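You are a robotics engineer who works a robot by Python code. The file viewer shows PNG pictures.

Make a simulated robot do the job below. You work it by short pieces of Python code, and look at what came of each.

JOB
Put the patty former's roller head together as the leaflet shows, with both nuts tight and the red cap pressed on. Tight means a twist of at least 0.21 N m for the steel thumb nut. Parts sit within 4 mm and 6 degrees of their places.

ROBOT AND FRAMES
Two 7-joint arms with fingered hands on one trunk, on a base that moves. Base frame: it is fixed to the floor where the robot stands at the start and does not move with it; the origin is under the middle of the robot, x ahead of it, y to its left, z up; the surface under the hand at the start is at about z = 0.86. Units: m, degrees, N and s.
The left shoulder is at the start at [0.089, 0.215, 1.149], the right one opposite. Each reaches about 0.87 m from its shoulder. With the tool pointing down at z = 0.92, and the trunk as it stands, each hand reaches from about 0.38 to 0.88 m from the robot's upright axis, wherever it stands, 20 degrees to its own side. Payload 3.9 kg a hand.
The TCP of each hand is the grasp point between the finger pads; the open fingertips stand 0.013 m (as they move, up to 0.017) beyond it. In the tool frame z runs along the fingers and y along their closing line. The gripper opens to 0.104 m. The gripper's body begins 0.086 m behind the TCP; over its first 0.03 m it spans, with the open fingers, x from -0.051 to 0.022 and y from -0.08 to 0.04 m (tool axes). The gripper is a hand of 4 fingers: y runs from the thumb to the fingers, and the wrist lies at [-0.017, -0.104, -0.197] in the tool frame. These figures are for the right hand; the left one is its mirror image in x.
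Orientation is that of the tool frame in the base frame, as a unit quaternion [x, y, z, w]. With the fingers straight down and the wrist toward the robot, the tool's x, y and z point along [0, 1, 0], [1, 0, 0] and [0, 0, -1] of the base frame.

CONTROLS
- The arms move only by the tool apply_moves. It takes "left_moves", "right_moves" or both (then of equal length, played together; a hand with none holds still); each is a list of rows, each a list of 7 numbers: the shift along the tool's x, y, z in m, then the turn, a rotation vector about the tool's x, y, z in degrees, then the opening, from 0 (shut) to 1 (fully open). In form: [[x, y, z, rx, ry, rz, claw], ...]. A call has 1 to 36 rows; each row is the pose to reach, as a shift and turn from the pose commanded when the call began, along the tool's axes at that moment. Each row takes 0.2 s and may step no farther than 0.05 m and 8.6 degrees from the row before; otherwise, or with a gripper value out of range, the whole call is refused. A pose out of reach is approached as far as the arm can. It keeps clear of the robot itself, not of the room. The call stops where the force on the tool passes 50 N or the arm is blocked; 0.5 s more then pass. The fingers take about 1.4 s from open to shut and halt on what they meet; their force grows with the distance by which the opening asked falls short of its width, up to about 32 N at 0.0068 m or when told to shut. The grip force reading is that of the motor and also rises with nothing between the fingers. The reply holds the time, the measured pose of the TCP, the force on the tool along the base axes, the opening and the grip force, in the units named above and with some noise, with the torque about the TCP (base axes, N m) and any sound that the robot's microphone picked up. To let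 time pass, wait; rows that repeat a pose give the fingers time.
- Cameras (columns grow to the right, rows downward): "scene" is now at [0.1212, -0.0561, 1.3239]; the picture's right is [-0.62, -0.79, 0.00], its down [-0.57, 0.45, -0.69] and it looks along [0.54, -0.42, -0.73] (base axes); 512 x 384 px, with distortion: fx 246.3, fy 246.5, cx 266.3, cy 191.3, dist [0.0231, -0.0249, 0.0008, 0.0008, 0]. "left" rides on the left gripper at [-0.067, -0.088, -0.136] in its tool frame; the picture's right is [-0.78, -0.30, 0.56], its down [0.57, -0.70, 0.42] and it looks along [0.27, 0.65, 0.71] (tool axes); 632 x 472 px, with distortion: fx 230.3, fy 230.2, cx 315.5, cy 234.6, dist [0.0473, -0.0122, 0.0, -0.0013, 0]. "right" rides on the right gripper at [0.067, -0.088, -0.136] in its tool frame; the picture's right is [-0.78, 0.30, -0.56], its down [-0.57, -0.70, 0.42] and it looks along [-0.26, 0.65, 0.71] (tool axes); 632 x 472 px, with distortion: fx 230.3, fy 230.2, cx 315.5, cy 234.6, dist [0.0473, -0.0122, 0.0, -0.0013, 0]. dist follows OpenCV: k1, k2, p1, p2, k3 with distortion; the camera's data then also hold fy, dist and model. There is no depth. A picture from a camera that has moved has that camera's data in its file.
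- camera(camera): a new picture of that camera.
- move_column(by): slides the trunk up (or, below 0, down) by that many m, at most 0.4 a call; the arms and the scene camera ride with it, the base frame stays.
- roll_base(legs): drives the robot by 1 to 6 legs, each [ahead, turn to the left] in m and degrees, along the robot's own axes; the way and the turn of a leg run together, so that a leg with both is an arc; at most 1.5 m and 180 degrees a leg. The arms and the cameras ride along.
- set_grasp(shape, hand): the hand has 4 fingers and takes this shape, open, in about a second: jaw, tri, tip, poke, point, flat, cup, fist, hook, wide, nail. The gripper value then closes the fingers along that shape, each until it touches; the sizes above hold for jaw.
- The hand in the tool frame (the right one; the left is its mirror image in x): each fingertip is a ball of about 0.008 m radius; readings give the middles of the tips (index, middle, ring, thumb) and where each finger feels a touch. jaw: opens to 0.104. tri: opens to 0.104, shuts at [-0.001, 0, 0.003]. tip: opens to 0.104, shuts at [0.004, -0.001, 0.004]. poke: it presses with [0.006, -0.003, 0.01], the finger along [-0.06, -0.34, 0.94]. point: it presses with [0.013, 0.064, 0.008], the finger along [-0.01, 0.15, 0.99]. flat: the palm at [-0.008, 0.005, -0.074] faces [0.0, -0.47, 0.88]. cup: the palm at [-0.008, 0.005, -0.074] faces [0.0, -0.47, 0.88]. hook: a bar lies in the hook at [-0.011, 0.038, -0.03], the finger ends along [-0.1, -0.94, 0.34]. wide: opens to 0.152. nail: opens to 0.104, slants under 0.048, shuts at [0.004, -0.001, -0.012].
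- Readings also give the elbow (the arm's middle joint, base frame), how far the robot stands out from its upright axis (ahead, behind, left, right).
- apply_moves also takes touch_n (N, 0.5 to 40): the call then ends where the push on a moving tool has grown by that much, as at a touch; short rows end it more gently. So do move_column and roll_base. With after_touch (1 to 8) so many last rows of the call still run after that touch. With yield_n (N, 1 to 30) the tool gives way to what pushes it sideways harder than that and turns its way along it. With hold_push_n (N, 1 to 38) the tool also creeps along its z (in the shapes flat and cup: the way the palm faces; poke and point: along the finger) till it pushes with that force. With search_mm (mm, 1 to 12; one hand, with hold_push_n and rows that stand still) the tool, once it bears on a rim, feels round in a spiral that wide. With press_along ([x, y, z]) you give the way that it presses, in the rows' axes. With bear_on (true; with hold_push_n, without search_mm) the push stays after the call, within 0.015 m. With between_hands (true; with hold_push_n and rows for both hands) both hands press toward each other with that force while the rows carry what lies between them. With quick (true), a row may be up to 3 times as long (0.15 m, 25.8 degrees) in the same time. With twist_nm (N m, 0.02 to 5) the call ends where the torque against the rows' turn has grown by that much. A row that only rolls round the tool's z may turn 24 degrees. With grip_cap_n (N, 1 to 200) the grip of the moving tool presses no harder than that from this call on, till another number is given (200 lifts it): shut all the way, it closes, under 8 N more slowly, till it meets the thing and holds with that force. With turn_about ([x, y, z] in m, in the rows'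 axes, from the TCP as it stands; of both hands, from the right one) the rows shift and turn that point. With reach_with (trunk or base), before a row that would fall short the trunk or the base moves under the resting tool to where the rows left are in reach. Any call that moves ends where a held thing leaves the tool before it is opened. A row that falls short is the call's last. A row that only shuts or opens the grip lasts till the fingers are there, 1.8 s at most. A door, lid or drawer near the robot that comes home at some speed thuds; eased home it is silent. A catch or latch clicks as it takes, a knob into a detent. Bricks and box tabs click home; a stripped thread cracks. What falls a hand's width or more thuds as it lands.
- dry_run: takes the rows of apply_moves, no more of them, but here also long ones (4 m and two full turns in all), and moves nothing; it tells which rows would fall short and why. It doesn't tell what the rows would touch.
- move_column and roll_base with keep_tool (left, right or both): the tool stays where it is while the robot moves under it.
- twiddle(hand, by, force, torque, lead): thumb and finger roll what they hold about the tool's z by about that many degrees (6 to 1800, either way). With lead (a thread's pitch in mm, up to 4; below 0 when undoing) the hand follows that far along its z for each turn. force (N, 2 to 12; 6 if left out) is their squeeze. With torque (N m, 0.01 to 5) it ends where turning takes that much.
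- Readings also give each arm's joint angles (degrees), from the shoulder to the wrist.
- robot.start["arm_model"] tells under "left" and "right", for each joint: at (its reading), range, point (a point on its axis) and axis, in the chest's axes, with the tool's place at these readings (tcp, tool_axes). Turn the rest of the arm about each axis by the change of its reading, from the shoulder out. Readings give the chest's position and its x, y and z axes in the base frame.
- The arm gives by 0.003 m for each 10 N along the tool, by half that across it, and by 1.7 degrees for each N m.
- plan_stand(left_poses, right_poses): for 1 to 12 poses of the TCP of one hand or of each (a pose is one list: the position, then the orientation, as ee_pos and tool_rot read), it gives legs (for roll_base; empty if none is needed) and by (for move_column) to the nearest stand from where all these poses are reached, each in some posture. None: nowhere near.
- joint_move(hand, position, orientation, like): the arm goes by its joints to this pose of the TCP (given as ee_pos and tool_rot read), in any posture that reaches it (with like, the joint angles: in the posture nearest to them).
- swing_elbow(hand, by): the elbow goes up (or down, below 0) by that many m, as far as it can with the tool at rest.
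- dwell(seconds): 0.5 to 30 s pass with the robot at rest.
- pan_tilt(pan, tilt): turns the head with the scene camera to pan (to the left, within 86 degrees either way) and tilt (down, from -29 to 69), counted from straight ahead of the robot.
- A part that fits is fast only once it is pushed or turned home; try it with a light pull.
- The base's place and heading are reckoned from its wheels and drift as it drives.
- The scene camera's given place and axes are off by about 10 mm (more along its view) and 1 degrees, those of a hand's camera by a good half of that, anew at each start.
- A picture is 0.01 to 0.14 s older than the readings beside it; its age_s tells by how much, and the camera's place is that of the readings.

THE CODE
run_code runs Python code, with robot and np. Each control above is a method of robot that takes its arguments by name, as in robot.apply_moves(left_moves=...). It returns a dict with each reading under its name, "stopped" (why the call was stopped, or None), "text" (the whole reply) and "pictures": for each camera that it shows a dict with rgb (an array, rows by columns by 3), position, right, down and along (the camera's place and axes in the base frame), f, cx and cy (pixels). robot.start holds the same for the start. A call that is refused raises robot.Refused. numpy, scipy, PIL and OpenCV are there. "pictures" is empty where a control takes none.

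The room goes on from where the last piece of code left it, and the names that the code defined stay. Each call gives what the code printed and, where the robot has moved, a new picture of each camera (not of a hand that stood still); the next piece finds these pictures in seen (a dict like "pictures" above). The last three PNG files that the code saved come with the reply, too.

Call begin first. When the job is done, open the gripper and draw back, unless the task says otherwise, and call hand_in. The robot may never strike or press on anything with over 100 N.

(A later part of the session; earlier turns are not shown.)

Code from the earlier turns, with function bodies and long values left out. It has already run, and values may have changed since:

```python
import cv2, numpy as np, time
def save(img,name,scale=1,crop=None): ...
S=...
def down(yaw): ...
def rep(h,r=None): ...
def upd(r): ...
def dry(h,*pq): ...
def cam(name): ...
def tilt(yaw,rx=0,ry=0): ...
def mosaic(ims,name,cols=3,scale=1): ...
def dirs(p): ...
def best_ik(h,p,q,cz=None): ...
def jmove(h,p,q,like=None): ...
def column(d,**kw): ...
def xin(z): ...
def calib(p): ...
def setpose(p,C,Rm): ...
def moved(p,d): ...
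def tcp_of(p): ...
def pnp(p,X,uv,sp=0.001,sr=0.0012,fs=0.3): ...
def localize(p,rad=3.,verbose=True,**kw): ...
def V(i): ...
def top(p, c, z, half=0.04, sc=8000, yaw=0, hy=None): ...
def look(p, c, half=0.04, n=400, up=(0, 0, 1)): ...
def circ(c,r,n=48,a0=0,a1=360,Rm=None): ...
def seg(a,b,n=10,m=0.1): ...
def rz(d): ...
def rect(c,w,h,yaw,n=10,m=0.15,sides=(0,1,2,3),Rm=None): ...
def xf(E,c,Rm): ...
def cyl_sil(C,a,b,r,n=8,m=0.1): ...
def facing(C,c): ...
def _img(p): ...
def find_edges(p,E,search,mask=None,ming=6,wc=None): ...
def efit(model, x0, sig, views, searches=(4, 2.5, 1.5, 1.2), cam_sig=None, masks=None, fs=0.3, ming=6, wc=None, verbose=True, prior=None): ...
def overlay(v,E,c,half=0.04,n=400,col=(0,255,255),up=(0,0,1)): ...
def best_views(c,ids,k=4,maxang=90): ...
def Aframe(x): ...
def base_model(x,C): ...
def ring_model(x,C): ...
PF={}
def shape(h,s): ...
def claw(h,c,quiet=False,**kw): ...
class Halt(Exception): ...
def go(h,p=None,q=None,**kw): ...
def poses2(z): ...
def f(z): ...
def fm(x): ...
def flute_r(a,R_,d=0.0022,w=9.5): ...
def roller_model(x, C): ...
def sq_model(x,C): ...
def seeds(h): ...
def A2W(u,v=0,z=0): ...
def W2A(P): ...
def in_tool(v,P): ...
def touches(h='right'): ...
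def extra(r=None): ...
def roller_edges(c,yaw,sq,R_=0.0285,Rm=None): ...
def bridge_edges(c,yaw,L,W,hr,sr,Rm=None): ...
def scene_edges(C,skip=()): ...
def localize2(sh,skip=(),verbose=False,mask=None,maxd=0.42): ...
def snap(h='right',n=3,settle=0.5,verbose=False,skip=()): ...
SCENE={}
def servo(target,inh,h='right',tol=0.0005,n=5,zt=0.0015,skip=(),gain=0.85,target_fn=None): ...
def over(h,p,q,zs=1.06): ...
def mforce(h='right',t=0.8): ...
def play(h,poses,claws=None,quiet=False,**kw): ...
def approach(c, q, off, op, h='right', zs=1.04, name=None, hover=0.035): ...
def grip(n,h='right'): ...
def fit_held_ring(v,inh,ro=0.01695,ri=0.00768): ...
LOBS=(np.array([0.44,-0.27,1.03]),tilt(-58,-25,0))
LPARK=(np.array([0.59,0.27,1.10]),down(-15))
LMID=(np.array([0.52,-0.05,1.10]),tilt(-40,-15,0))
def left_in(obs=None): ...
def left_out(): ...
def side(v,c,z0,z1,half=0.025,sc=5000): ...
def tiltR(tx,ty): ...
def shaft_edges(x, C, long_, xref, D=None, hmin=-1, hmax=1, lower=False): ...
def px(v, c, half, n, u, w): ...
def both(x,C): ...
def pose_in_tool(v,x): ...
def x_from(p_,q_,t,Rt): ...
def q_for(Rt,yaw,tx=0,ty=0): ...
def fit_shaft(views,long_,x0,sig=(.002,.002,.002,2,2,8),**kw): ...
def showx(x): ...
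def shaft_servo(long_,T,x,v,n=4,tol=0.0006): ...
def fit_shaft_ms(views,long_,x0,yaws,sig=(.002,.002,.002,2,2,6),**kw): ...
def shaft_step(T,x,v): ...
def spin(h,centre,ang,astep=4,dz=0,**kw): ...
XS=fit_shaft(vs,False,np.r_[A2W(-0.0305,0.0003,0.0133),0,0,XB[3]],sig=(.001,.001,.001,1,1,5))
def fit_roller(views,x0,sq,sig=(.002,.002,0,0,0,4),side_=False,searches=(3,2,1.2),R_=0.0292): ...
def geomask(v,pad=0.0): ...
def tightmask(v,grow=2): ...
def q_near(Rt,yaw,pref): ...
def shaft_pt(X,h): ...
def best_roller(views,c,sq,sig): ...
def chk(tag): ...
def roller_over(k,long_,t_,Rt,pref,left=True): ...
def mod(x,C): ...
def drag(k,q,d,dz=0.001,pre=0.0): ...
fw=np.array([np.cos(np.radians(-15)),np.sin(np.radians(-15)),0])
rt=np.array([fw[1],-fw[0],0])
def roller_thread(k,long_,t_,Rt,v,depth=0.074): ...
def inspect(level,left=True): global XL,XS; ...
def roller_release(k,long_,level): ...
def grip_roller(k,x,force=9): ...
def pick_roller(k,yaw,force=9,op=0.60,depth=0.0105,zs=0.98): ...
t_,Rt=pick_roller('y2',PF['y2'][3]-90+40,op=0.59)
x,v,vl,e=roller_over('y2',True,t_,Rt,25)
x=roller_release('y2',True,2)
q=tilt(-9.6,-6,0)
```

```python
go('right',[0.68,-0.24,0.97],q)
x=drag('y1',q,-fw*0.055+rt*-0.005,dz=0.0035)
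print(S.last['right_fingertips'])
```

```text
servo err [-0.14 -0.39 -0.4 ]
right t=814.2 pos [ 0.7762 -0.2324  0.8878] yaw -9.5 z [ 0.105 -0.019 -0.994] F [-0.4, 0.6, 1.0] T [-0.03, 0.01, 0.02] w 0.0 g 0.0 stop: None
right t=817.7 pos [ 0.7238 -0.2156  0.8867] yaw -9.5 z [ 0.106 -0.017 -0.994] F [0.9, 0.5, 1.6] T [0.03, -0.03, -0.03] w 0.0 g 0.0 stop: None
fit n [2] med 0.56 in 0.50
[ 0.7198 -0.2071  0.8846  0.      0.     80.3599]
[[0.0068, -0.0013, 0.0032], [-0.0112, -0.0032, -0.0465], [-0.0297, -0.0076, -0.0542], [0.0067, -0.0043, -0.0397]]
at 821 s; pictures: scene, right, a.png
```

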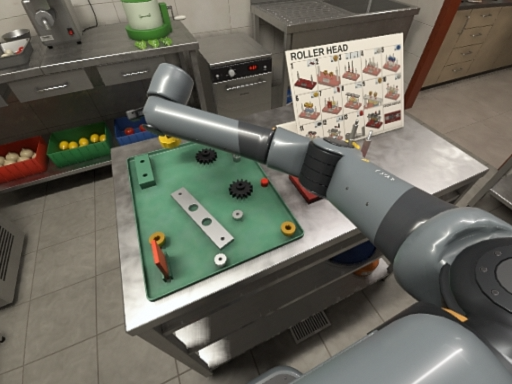

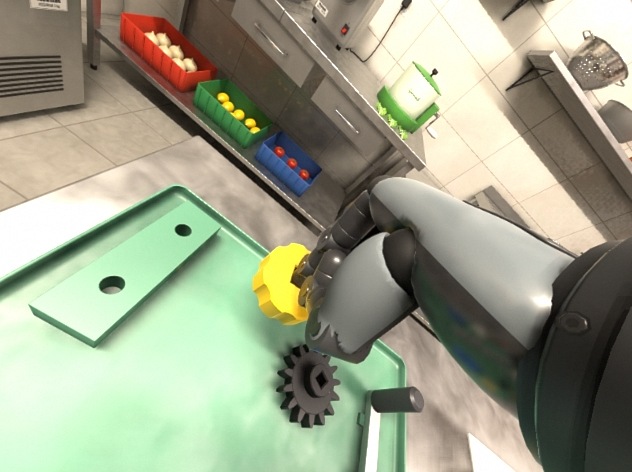

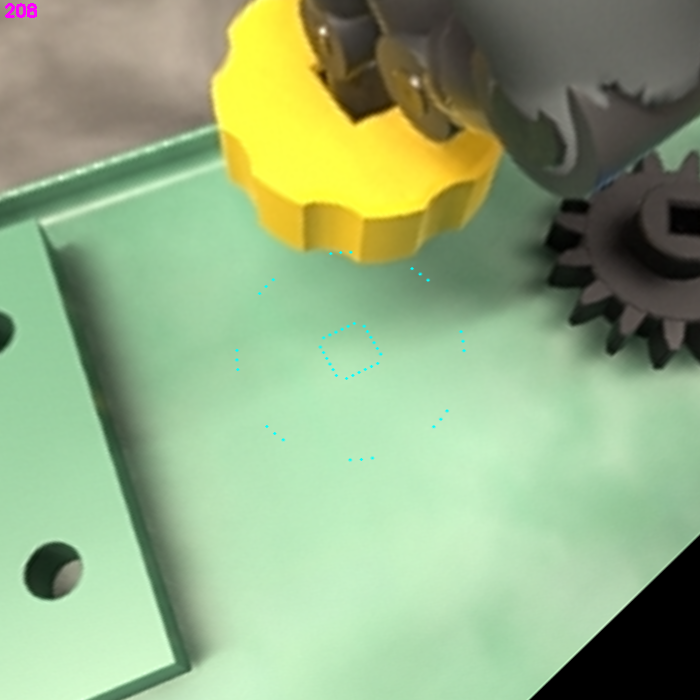

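```python
import inspect as _insp
import os
import glob,re
fs=sorted(glob.glob('/workdir/runs/*'));print(len(fs),fs[-5:])
def src(name):
    for f in fs[::-1]:
        try: t=open(f).read()
        except Exception: continue
        m=re.search(r'^def '+name+r'\(.*?(?=^\S)',t+'\nX',re.S|re.M)
        if m: return m.group(0)
    return 'no '+name
for n in ['roller_thread','roller_release','grip_roller','drag','inspect','left_in','left_out','pose_in_tool','x_from','spin','sq_model','ring_model']:
    try: print(src(n))
    except Exception as e: print(n,e)
```

```text
1 ['/workdir/runs/start0']
no roller_thread
no roller_release
no grip_roller
no drag
no inspect
no left_in
no left_out
no pose_in_tool
no x_from
no spin
no sq_model
no ring_model
at 821 s; pictures: none, as the robot has not moved
```

```python
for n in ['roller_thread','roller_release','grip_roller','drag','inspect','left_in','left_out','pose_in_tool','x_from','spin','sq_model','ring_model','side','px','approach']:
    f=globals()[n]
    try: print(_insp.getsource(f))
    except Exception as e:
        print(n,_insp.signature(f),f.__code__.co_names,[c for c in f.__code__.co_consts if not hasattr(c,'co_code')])
print(PF);print(list(SCENE));print(LPARK,LMID,LOBS)
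v=snap('right',2,0)
save(v['rgb'],'a.png',2)
s=cam('scene');save(s['rgb'],'b.png',2)
```

```text
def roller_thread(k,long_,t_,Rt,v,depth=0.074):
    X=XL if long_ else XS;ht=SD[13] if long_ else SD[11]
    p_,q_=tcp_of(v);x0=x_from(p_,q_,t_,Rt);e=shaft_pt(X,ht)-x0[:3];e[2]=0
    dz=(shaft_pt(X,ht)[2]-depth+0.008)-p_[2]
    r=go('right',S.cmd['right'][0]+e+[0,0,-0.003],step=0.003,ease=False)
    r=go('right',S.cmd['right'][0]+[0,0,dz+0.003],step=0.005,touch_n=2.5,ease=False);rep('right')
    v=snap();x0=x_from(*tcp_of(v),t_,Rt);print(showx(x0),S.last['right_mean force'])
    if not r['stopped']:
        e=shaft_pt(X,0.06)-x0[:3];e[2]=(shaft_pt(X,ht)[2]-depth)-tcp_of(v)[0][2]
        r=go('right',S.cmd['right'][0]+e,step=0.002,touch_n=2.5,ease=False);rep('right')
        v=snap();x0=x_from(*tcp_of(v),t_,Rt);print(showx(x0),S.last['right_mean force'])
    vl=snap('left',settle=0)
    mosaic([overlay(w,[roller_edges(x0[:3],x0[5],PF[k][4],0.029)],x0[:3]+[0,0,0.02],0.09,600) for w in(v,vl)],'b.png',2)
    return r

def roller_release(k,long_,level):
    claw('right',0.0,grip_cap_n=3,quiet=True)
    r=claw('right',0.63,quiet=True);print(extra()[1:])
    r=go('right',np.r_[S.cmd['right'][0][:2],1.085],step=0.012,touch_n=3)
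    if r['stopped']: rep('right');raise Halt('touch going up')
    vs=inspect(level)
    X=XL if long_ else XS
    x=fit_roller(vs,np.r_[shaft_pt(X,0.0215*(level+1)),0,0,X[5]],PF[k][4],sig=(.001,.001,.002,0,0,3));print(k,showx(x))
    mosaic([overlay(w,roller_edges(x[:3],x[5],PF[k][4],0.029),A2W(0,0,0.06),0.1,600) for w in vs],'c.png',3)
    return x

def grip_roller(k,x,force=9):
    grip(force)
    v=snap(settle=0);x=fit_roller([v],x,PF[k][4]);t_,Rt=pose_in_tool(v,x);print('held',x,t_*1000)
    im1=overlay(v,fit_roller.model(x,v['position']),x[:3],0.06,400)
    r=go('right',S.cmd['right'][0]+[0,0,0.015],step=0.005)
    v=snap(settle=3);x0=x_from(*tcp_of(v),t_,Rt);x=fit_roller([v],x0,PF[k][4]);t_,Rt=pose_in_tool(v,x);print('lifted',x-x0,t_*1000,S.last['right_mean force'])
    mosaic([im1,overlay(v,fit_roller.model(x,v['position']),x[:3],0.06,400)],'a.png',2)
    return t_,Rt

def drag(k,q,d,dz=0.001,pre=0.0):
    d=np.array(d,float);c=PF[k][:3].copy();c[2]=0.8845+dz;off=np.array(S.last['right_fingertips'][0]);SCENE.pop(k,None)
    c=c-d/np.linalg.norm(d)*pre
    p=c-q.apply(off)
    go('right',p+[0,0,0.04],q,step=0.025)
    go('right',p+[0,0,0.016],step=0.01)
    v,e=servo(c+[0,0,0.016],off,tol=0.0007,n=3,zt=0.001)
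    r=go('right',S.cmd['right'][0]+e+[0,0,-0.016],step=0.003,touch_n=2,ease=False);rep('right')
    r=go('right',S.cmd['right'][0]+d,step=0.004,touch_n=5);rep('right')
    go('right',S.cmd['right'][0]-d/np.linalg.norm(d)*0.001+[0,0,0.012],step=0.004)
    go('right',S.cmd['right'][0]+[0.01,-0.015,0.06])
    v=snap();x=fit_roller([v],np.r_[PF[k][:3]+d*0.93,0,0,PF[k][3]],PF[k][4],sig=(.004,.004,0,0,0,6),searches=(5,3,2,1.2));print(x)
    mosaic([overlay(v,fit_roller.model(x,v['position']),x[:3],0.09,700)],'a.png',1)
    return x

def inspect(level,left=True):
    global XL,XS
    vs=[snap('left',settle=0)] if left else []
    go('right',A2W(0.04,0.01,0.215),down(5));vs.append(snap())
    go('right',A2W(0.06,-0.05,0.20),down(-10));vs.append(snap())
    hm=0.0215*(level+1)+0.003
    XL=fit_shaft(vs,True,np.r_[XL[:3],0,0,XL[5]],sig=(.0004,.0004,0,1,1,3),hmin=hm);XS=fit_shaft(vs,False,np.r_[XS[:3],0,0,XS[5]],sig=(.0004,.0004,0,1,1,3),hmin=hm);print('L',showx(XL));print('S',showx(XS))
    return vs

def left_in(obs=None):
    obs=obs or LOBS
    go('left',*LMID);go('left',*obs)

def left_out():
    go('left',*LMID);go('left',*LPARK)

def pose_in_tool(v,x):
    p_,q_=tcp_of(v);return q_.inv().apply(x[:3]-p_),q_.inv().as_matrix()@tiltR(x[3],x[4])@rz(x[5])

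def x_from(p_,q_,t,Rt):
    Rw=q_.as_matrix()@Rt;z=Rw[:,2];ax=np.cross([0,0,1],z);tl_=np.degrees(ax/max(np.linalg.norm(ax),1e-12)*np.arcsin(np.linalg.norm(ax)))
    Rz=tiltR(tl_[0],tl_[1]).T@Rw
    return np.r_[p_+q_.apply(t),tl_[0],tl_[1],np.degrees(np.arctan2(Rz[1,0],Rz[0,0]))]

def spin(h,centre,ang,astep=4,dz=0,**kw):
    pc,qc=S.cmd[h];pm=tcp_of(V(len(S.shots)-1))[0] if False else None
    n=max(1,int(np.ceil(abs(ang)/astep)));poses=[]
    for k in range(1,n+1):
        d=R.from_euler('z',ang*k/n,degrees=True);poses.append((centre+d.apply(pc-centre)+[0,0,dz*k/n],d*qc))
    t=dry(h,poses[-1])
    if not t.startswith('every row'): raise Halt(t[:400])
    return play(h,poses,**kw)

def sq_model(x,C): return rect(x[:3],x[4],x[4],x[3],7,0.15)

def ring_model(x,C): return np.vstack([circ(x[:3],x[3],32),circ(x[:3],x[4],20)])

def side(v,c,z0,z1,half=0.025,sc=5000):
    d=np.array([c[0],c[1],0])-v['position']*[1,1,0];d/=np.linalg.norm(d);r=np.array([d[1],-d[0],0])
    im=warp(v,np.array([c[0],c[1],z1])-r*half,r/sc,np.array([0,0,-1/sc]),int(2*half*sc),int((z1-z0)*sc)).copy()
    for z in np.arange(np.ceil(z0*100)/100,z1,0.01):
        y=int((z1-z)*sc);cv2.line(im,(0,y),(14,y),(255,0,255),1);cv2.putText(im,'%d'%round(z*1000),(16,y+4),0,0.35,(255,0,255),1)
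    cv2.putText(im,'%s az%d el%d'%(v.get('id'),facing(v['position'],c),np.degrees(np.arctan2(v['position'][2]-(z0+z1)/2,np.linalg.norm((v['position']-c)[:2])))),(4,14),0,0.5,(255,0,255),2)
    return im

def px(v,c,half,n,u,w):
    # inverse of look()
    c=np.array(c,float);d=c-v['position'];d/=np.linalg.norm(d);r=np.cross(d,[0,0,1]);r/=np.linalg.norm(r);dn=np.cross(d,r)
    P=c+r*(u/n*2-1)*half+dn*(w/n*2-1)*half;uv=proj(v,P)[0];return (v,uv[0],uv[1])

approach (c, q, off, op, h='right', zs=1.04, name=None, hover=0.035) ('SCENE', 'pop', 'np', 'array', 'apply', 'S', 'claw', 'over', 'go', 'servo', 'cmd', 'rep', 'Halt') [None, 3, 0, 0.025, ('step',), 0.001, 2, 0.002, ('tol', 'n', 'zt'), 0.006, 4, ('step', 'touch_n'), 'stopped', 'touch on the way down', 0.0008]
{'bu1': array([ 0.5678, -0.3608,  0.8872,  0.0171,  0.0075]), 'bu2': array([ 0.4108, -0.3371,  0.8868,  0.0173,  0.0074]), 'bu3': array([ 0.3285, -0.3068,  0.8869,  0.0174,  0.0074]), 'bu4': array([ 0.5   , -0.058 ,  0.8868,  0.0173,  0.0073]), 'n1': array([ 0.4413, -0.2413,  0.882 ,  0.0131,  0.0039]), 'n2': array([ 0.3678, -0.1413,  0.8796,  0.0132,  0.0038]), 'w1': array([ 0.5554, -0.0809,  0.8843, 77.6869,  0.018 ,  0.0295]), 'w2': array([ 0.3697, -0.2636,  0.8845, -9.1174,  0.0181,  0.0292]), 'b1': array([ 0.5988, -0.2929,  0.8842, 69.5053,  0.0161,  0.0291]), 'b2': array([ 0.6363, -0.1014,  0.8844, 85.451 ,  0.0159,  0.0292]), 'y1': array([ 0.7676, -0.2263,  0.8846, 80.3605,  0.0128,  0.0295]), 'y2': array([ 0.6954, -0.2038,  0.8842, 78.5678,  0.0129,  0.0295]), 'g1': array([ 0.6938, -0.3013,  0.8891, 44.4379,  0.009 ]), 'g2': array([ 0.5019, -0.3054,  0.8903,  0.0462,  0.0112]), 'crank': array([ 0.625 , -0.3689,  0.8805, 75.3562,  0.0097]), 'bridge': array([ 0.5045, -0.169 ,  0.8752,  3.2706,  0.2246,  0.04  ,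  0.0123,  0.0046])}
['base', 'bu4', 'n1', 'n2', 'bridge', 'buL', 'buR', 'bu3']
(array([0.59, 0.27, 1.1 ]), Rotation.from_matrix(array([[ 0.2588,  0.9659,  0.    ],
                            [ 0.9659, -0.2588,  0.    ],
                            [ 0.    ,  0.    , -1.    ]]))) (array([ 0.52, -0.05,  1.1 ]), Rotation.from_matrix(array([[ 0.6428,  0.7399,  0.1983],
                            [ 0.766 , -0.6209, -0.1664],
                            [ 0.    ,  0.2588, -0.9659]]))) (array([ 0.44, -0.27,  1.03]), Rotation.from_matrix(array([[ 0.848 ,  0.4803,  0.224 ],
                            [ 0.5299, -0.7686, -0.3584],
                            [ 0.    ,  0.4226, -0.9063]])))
at 821 s; pictures: a.png, b.png
```

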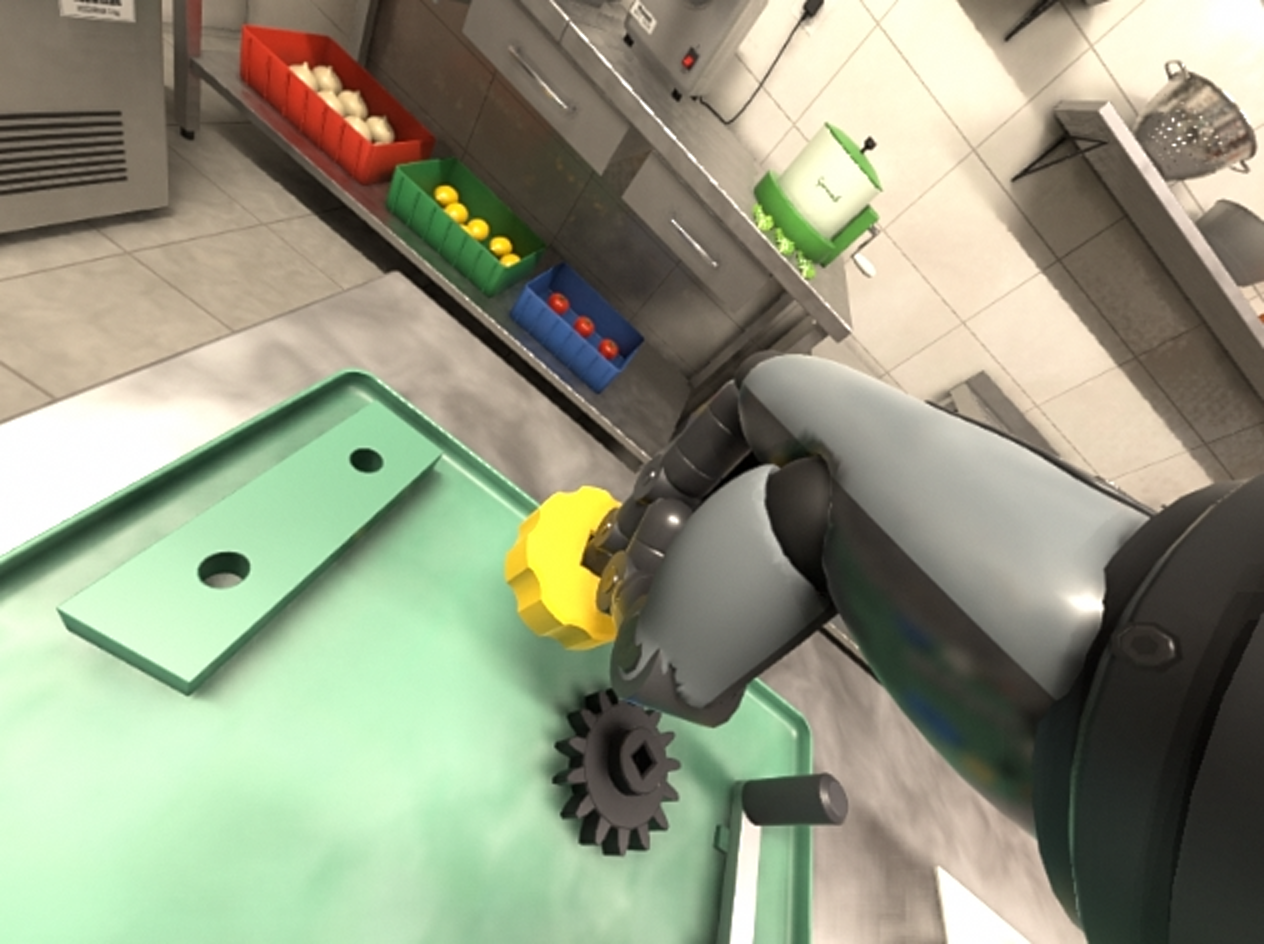

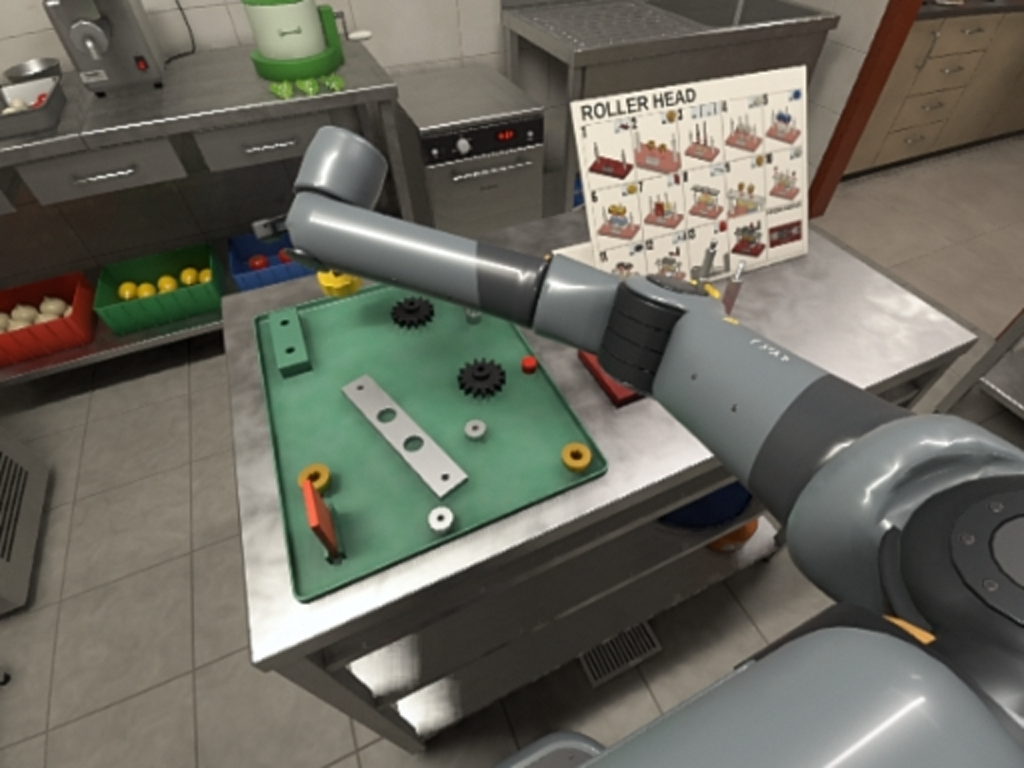

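```python
p0=S.cmd['right'][0]
r=go('right',p0+[0,0,-0.060],step=0.005,touch_n=3);rep('right')
v=snap();print(S.last['right_mean force'])
save(v['rgb'],'a.png',2)
```

```text
right t=824.2 pos [ 0.7358 -0.2299  0.8988] yaw -9.5 z [ 0.103 -0.017 -0.994] F [-0.2, 0.1, -1.2] T [-0.01, -0.01, 0.0] w 0.0 g 0.0 stop: None
[-0.11, -0.08, -0.67]
at 825 s; pictures: scene, right, a.png
```

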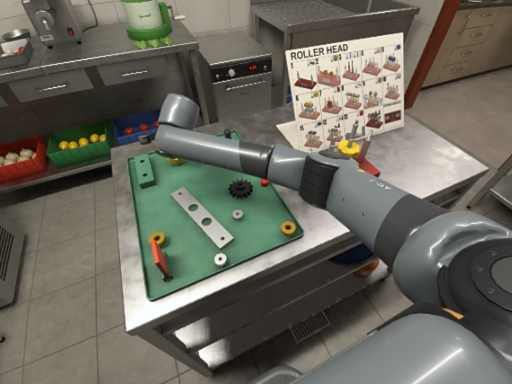

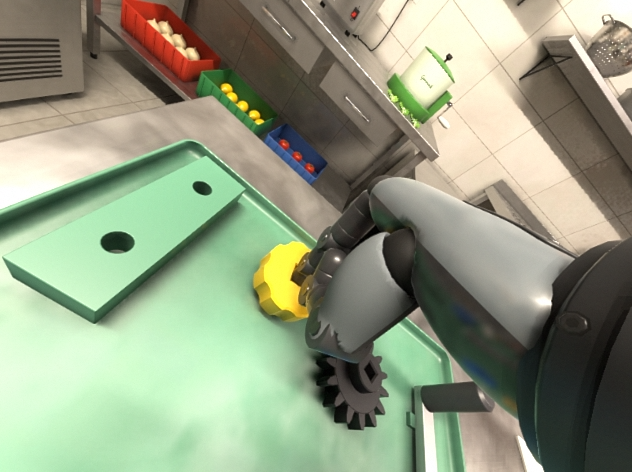

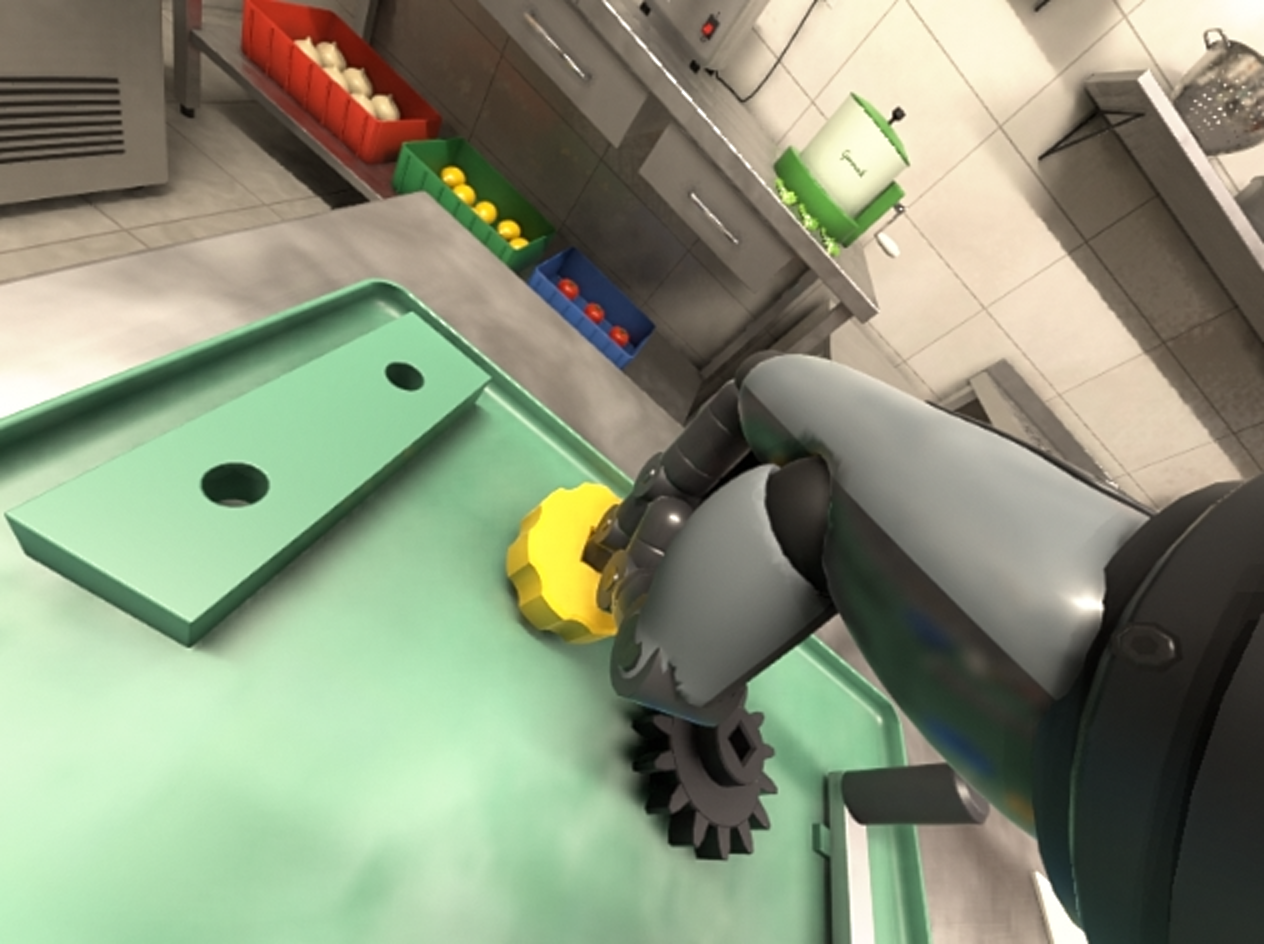

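```python
p0=S.cmd['right'][0]
r=go('right',p0+[-0.04,0.012,0],step=0.005,touch_n=3);rep('right')
r=go('right',S.cmd['right'][0]+[0,0,-0.016],step=0.002,touch_n=1.5,ease=False);rep('right')
v=snap();print(S.last['right_mean force'],tcp_of(v)[0],S.last['right_touch'])
p_,q_=tcp_of(v);tipw=p_+q_.apply(S.last['right_fingertips'][0]);print('tip',tipw)
x=fit_roller([v],np.r_[tipw[:2],0.8845,0,0,80],PF['y1'][4],sig=(.002,.002,0,0,0,8),searches=(5,3,2,1.2));print(x)
mosaic([overlay(v,fit_roller.model(x,v['position']),x[:3],0.06,700)],'a.png',1)
```

```text
right t=827.2 pos [ 0.6937 -0.2175  0.8992] yaw -9.5 z [ 0.103 -0.017 -0.994] F [-0.4, 0.7, -0.4] T [-0.01, -0.01, 0.07] w 0.0 g 0.0 stop: None
right t=829.2 pos [ 0.6949 -0.218   0.8876] yaw -9.4 z [ 0.102 -0.015 -0.995] F [-0.2, 0.4, -0.3] T [0.02, 0.01, 0.02] w 0.0 g 0.1 stop: stopped in row 8 (right hand): the force on the tool changed by as much as was asked; the commanded pose now lies on the row's line, as far along as the tool got
[-0.33, 0.39, 0.51] [ 0.6953 -0.2175  0.8882] [[0.0065, 0.0018, 0.0036], None, None, None]
tip [ 0.6988 -0.2104  0.8845]
fit n [15] med 0.11 in 1.00
[ 0.6995 -0.212   0.8845  0.      0.     79.6079]
at 830 s; pictures: scene, right, a.png
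```

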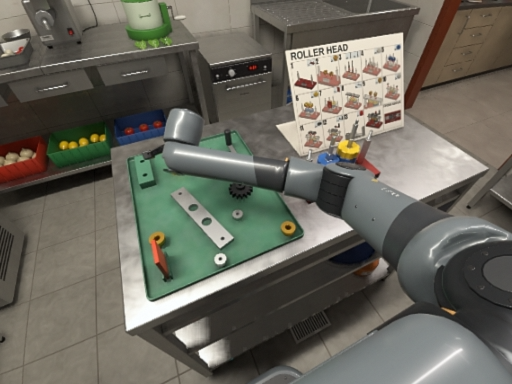

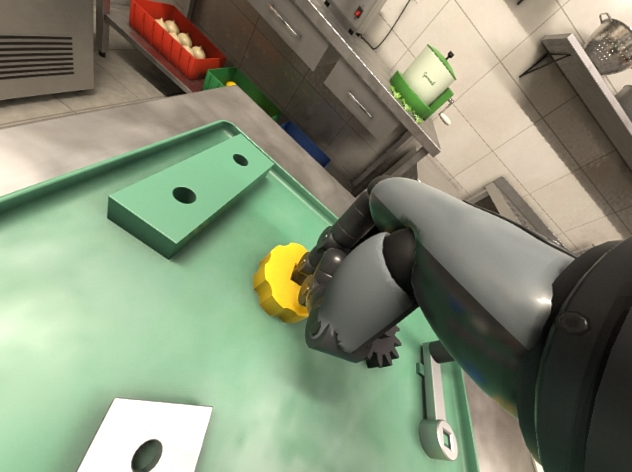

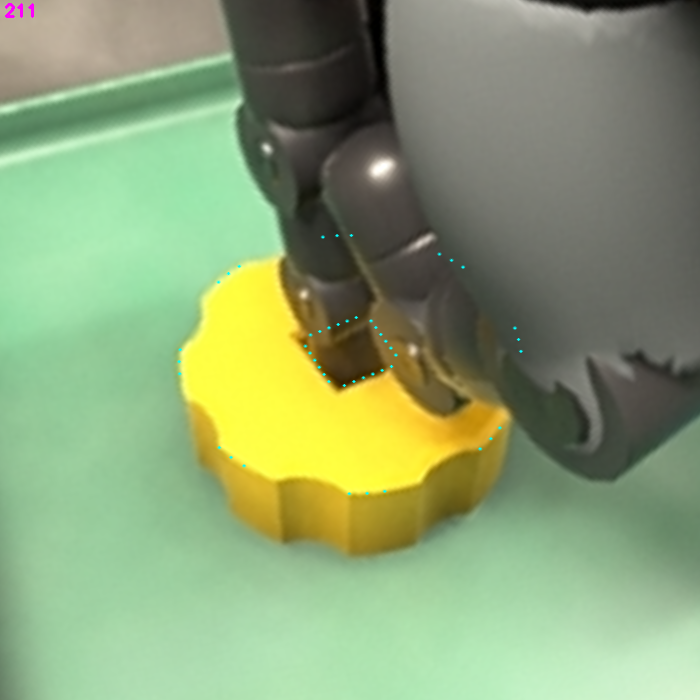

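```python
cy1=x[:3].copy()
shape('left','point');print(S.last['left_fingertips'],S.last['left_gripper_width'])
qL=tilt(-65,-15,0);tipL=np.array(S.last['left_fingertips'][0])
dirL=np.array([np.cos(np.radians(112)),np.sin(np.radians(112)),0])
TL=cy1+dirL*0.0225+[0,0,0.0075]
pL=TL-qL.apply(tipL)
print(pL)
print(dry('left',(pL+dirL*0.05+[0,0,0.12],qL),(pL+dirL*0.02+[0,0,0.03],qL),(pL,qL)))
```

```text
[[-0.0127, 0.0638, -0.0006], [0.0113, -0.0078, -0.0511], [0.0298, -0.0102, -0.0586], [-0.0201, 0.0336, -0.0285]] 0.0001
[ 0.6766 -0.1301  0.8749]
every row is in reach
left fingertips at the last pose, as now bent (base frame): [[0.69, -0.192, 0.892], [0.677, -0.108, 0.922], [0.692, -0.096, 0.928], [0.668, -0.162, 0.91]]
at 831 s; pictures: scene, left
```

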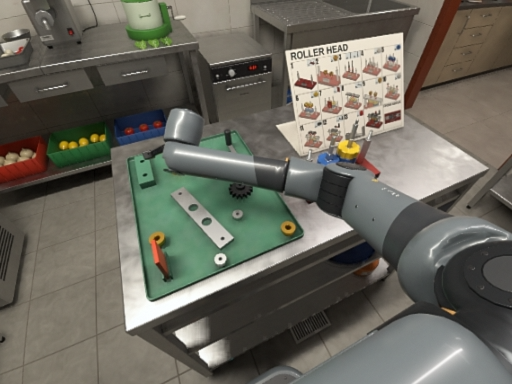

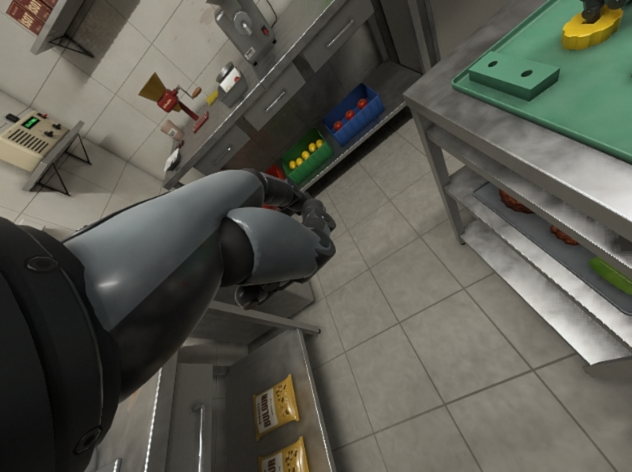

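```python
go('left',pL+dirL*0.12+[0,0,0.14],qL)
go('left',pL+dirL*0.04+[0,0,0.04],step=0.02)
r=go('left',pL+dirL*0.008+[0,0,0.012],step=0.006,touch_n=3);rep('left')
vl=snap('left');vr=snap('right',settle=0)
p_,q_=tcp_of(vl);print('tip',p_+q_.apply(S.last['left_fingertips'][0]),TL)
mosaic([look(vl,cy1,0.07,600)[0],look(vr,cy1,0.07,600)[0]],'a.png',2)
```

```text
left t=838.7 pos [ 0.6726 -0.1252  0.8867] yaw -65.1 z [ 0.108 -0.232 -0.967] F [0.7, 1.1, -0.1] T [0.03, -0.02, 0.03] w 0.0961 g 0.0 stop: None
tip [ 0.6874 -0.1845  0.9031] [ 0.691  -0.1911  0.892 ]
at 839 s; pictures: scene, left, a.png
```

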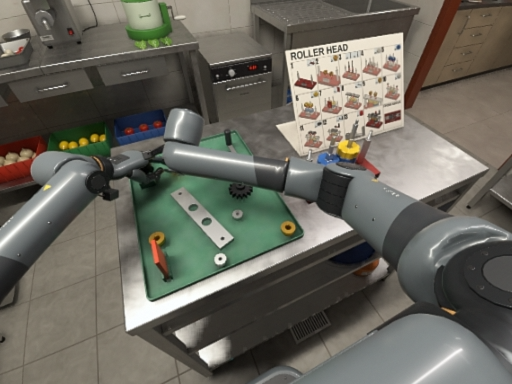

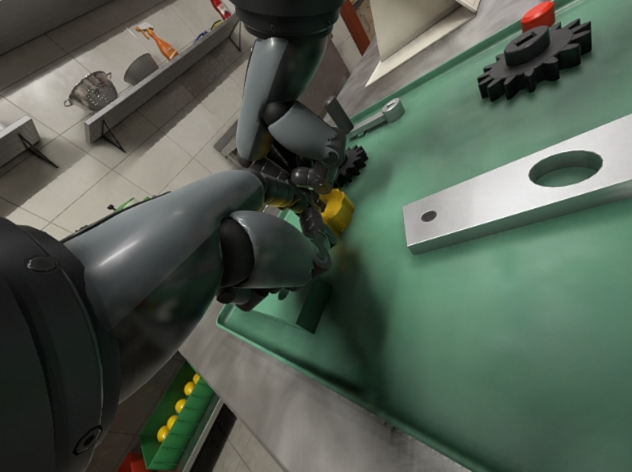

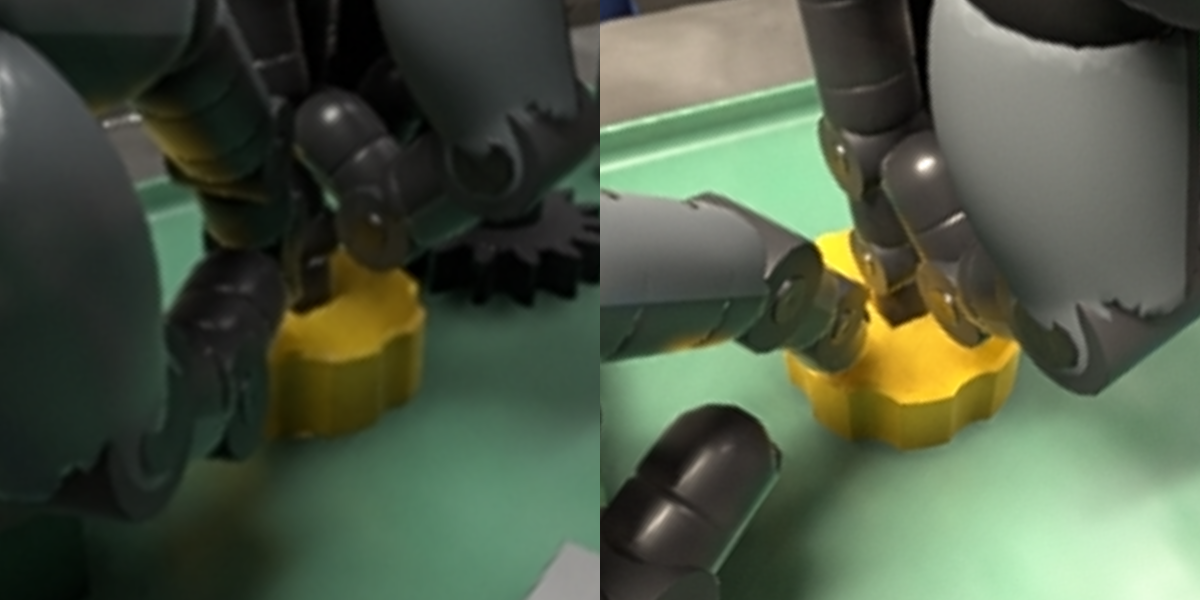

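```python
tip=p_+q_.apply(S.last['left_fingertips'][0]);T=cy1+dirL*0.0205;e=T-tip;e[2]=0
r=go('left',S.cmd['left'][0]+e,step=0.003,touch_n=2);rep('left')
r=go('left',S.cmd['left'][0]+[0,0,-0.018],step=0.002,touch_n=3,ease=False);rep('left')
print(mforce('left'),S.last['right_mean force'],S.last.get('left_touch'))
vl=snap('left',settle=0);p_,q_=tcp_of(vl);print('tip',p_+q_.apply(S.last['left_fingertips'][0]),T)
vr=snap('right',settle=0)
mosaic([look(vl,cy1,0.07,600)[0],look(vr,cy1,0.07,600)[0]],'a.png',2)
```

```text
left t=840.9 pos [ 0.6779 -0.1321  0.8866] yaw -64.9 z [ 0.106 -0.232 -0.967] F [-1.0, -0.1, 0.4] T [0.01, -0.02, 0.01] w 0.0961 g 0.0 stop: None
left t=843.3 pos [ 0.677  -0.1332  0.8741] yaw -65.2 z [ 0.11  -0.242 -0.964] F [0.3, -0.4, 2.5] T [-0.15, -0.06, 0.02] w 0.0002 g 0.0 stop: stopped in row 9 (left hand): the force on the tool changed by as much as was asked; the commanded pose now lies on the row's line, as far along as the tool got
[ 0.01 -0.02  2.17] [0.25, 0.14, 0.23] [[-0.0136, 0.0613, 0.0054], None, None, None]
tip [ 0.6914 -0.1931  0.8918] [ 0.6918 -0.193   0.8845]
at 844 s; pictures: scene, left, a.png
```

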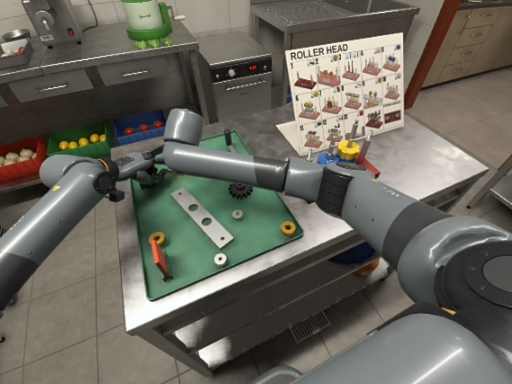

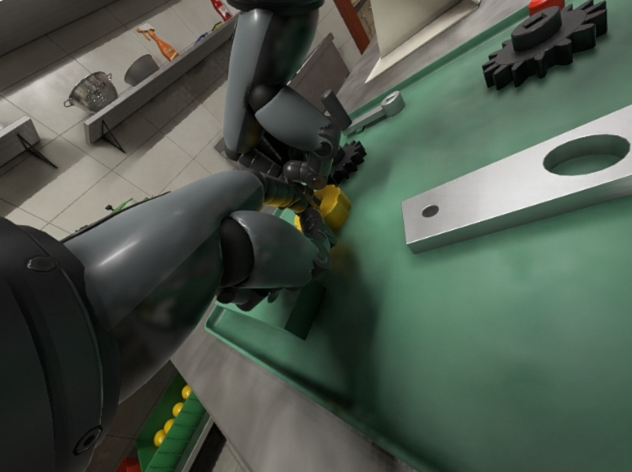

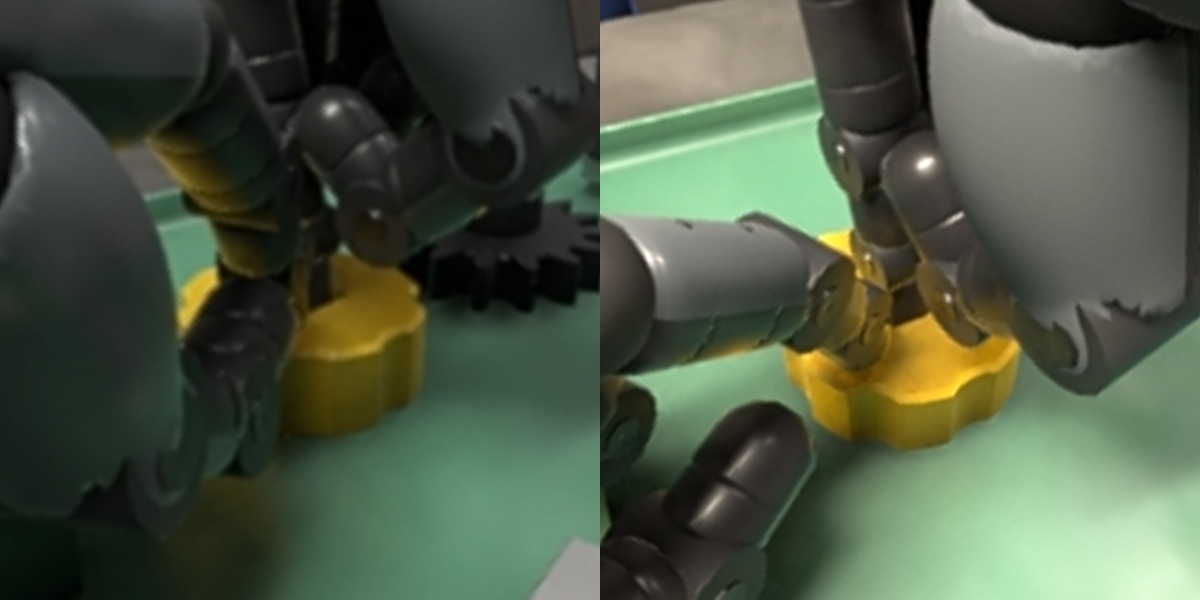

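```python
r=go('left',S.cmd['left'][0]+[0,0,-0.002],step=0.001,ease=False);print(mforce('left',0.5))
r=go('right',S.cmd['right'][0]+[0.002,-0.0005,0.006],step=0.001,touch_n=10,ease=False);rep('right');print(mforce('left',0.5),S.last['right_mean force'],S.last.get('right_touch'))
r=go('right',S.cmd['right'][0]+[0.002,-0.001,0.008],step=0.002,touch_n=10,ease=False);rep('right');print(mforce('left',0.5),S.last['right_mean force'],S.last.get('right_touch'))
vl=snap('left',settle=0);vr=snap('right',settle=0)
mosaic([look(vl,cy1,0.07,600)[0],look(vr,cy1,0.07,600)[0]],'a.png',2)
```

```text
[0.33 0.2  4.19]
right t=847.2 pos [ 0.6958 -0.2184  0.8944] yaw -9.5 z [ 0.103 -0.017 -0.994] F [0.0, 0.0, 0.1] T [0.0, -0.02, 0.0] w 0.0 g 0.0 stop: None
[ 0.57 -0.52  4.21] [0.04, 0.32, -0.31] None
right t=849.2 pos [ 0.6976 -0.2188  0.9038] yaw -9.4 z [ 0.103 -0.017 -0.994] F [-0.5, -0.6, 0.2] T [0.0, -0.04, -0.01] w 0.0 g 0.0 stop: None
[ 0.08 -0.53  4.4 ] [-0.16, -0.12, 0.27] None
at 850 s; pictures: scene, right, a.png
```

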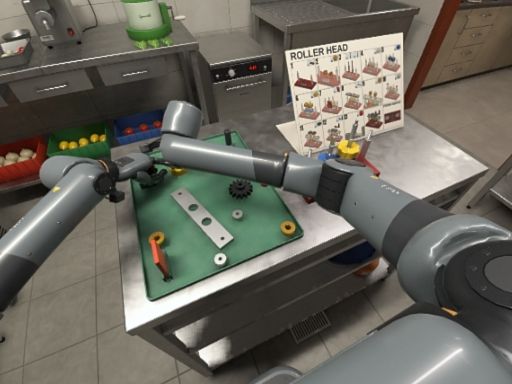

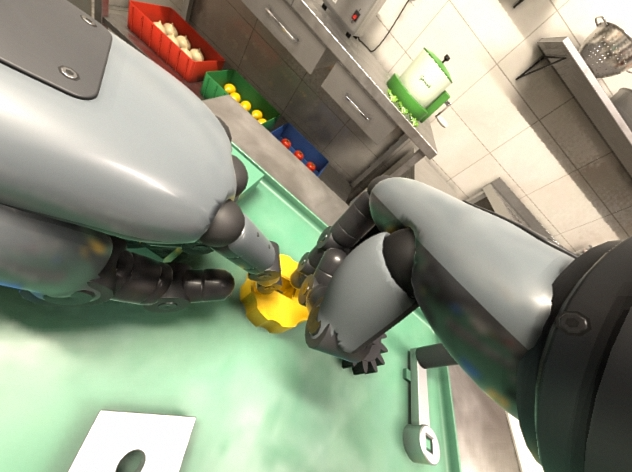

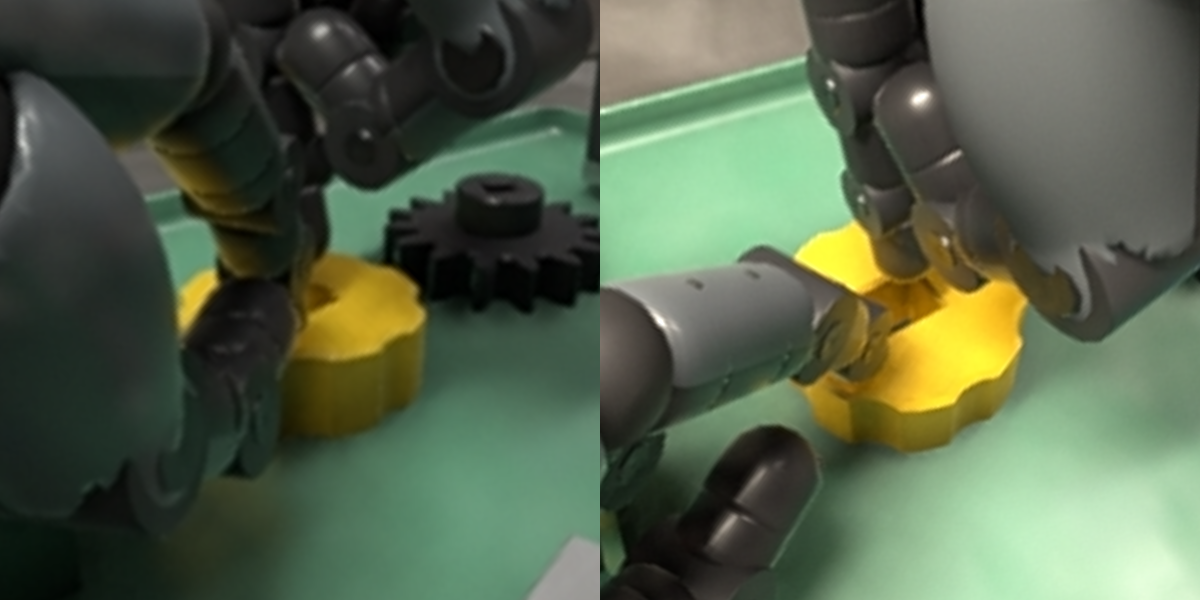

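```python
go('right',S.cmd['right'][0]+[0.005,-0.02,0.03],step=0.015)
go('left',S.cmd['left'][0]+[-0.001,0.002,0.015],step=0.005)
go('left',pL+dirL*0.12+[0,0,0.14],qL)
go('left',*LPARK)
shape('left','jaw');claw('left',0.15,quiet=True)
go('right',np.r_[cy1[:2],0.98],down(-12))
shape('right','tri');claw('right',0.62,quiet=True)
v=snap();x=fit_roller([v],np.r_[cy1,0,0,79.6],PF['y1'][4],sig=(.003,.003,0,0,0,6),searches=(5,3,2,1.2));print(x)
PF['y1'][:3]=x[:3];PF['y1'][3]=x[5]
mosaic([overlay(v,fit_roller.model(x,v['position']),x[:3],0.1,700)],'a.png',1)
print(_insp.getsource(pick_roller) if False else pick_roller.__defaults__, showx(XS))
```

```text
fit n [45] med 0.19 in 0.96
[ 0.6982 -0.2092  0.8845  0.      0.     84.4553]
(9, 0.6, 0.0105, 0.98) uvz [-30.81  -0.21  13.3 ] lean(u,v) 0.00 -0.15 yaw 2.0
at 866 s; pictures: scene, right, left, a.png
```

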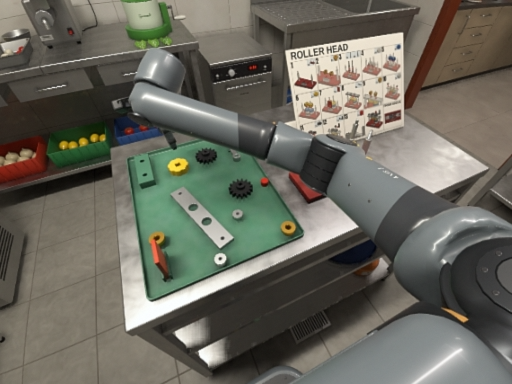

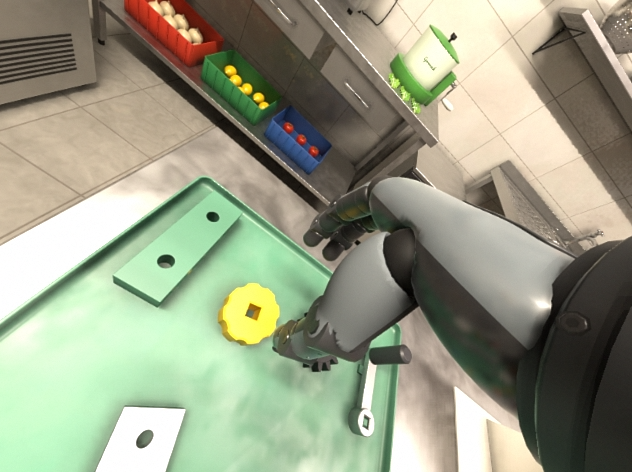

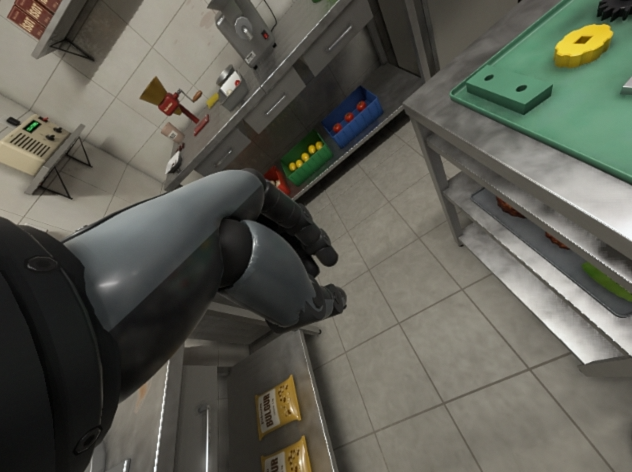

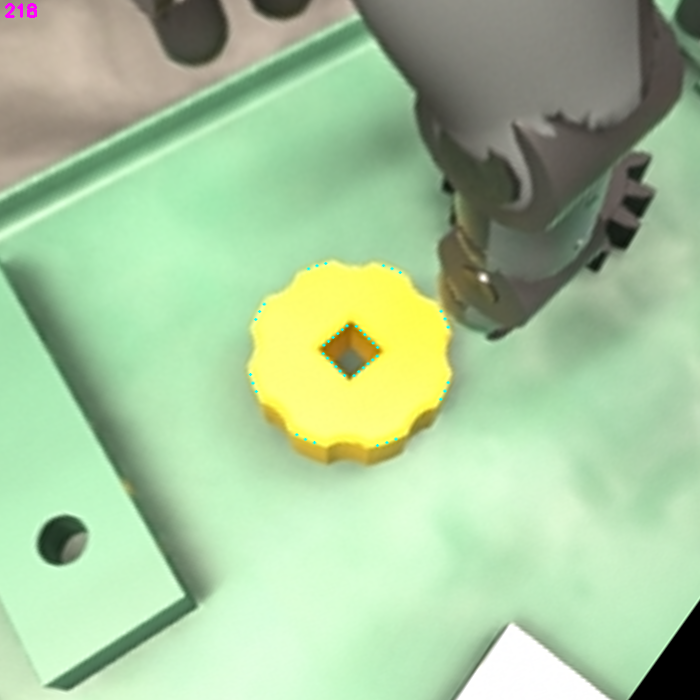

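```python
t_,Rt=pick_roller('y1',-5.5)
```

```text
  servo err [-1.33  0.1   0.11]
  servo err [-0.8   0.21 -0.89]
  servo err [ 0.29 -0.11  0.3 ]
fit n [33] med 0.20 in 0.67
before [ 0.6979 -0.209   0.8845  0.      0.     85.7344] [-1.1811  0.5001 -7.0956]
grip w 0.0499 g 8.9 F [0.3, -0.22, -0.16] touch [[0.0077, 0.0272, 0.0041], [-0.0099, 0.0267, 0.0036], None, [0.0003, -0.0286, 0.0025]] tips [[0.0097, 0.0313, 0.0038], [-0.011, 0.032, 0.0049], [-0.0304, -0.0059, -0.0621], [-0.0001, -0.0357, 0.003]]
fit n [32] med 0.19 in 0.66
held [ 0.6977 -0.2091  0.8845  0.      0.     85.3213] [-1.2294  0.1678 -6.9507]
fit n [30] med 0.18 in 0.90
lifted [0.0004 0.0004 0.     0.     0.     0.4823] [-0.7818  0.5107 -6.9499] [0.01, 0.19, -0.53]
at 878 s; pictures: scene, right, a.png
```

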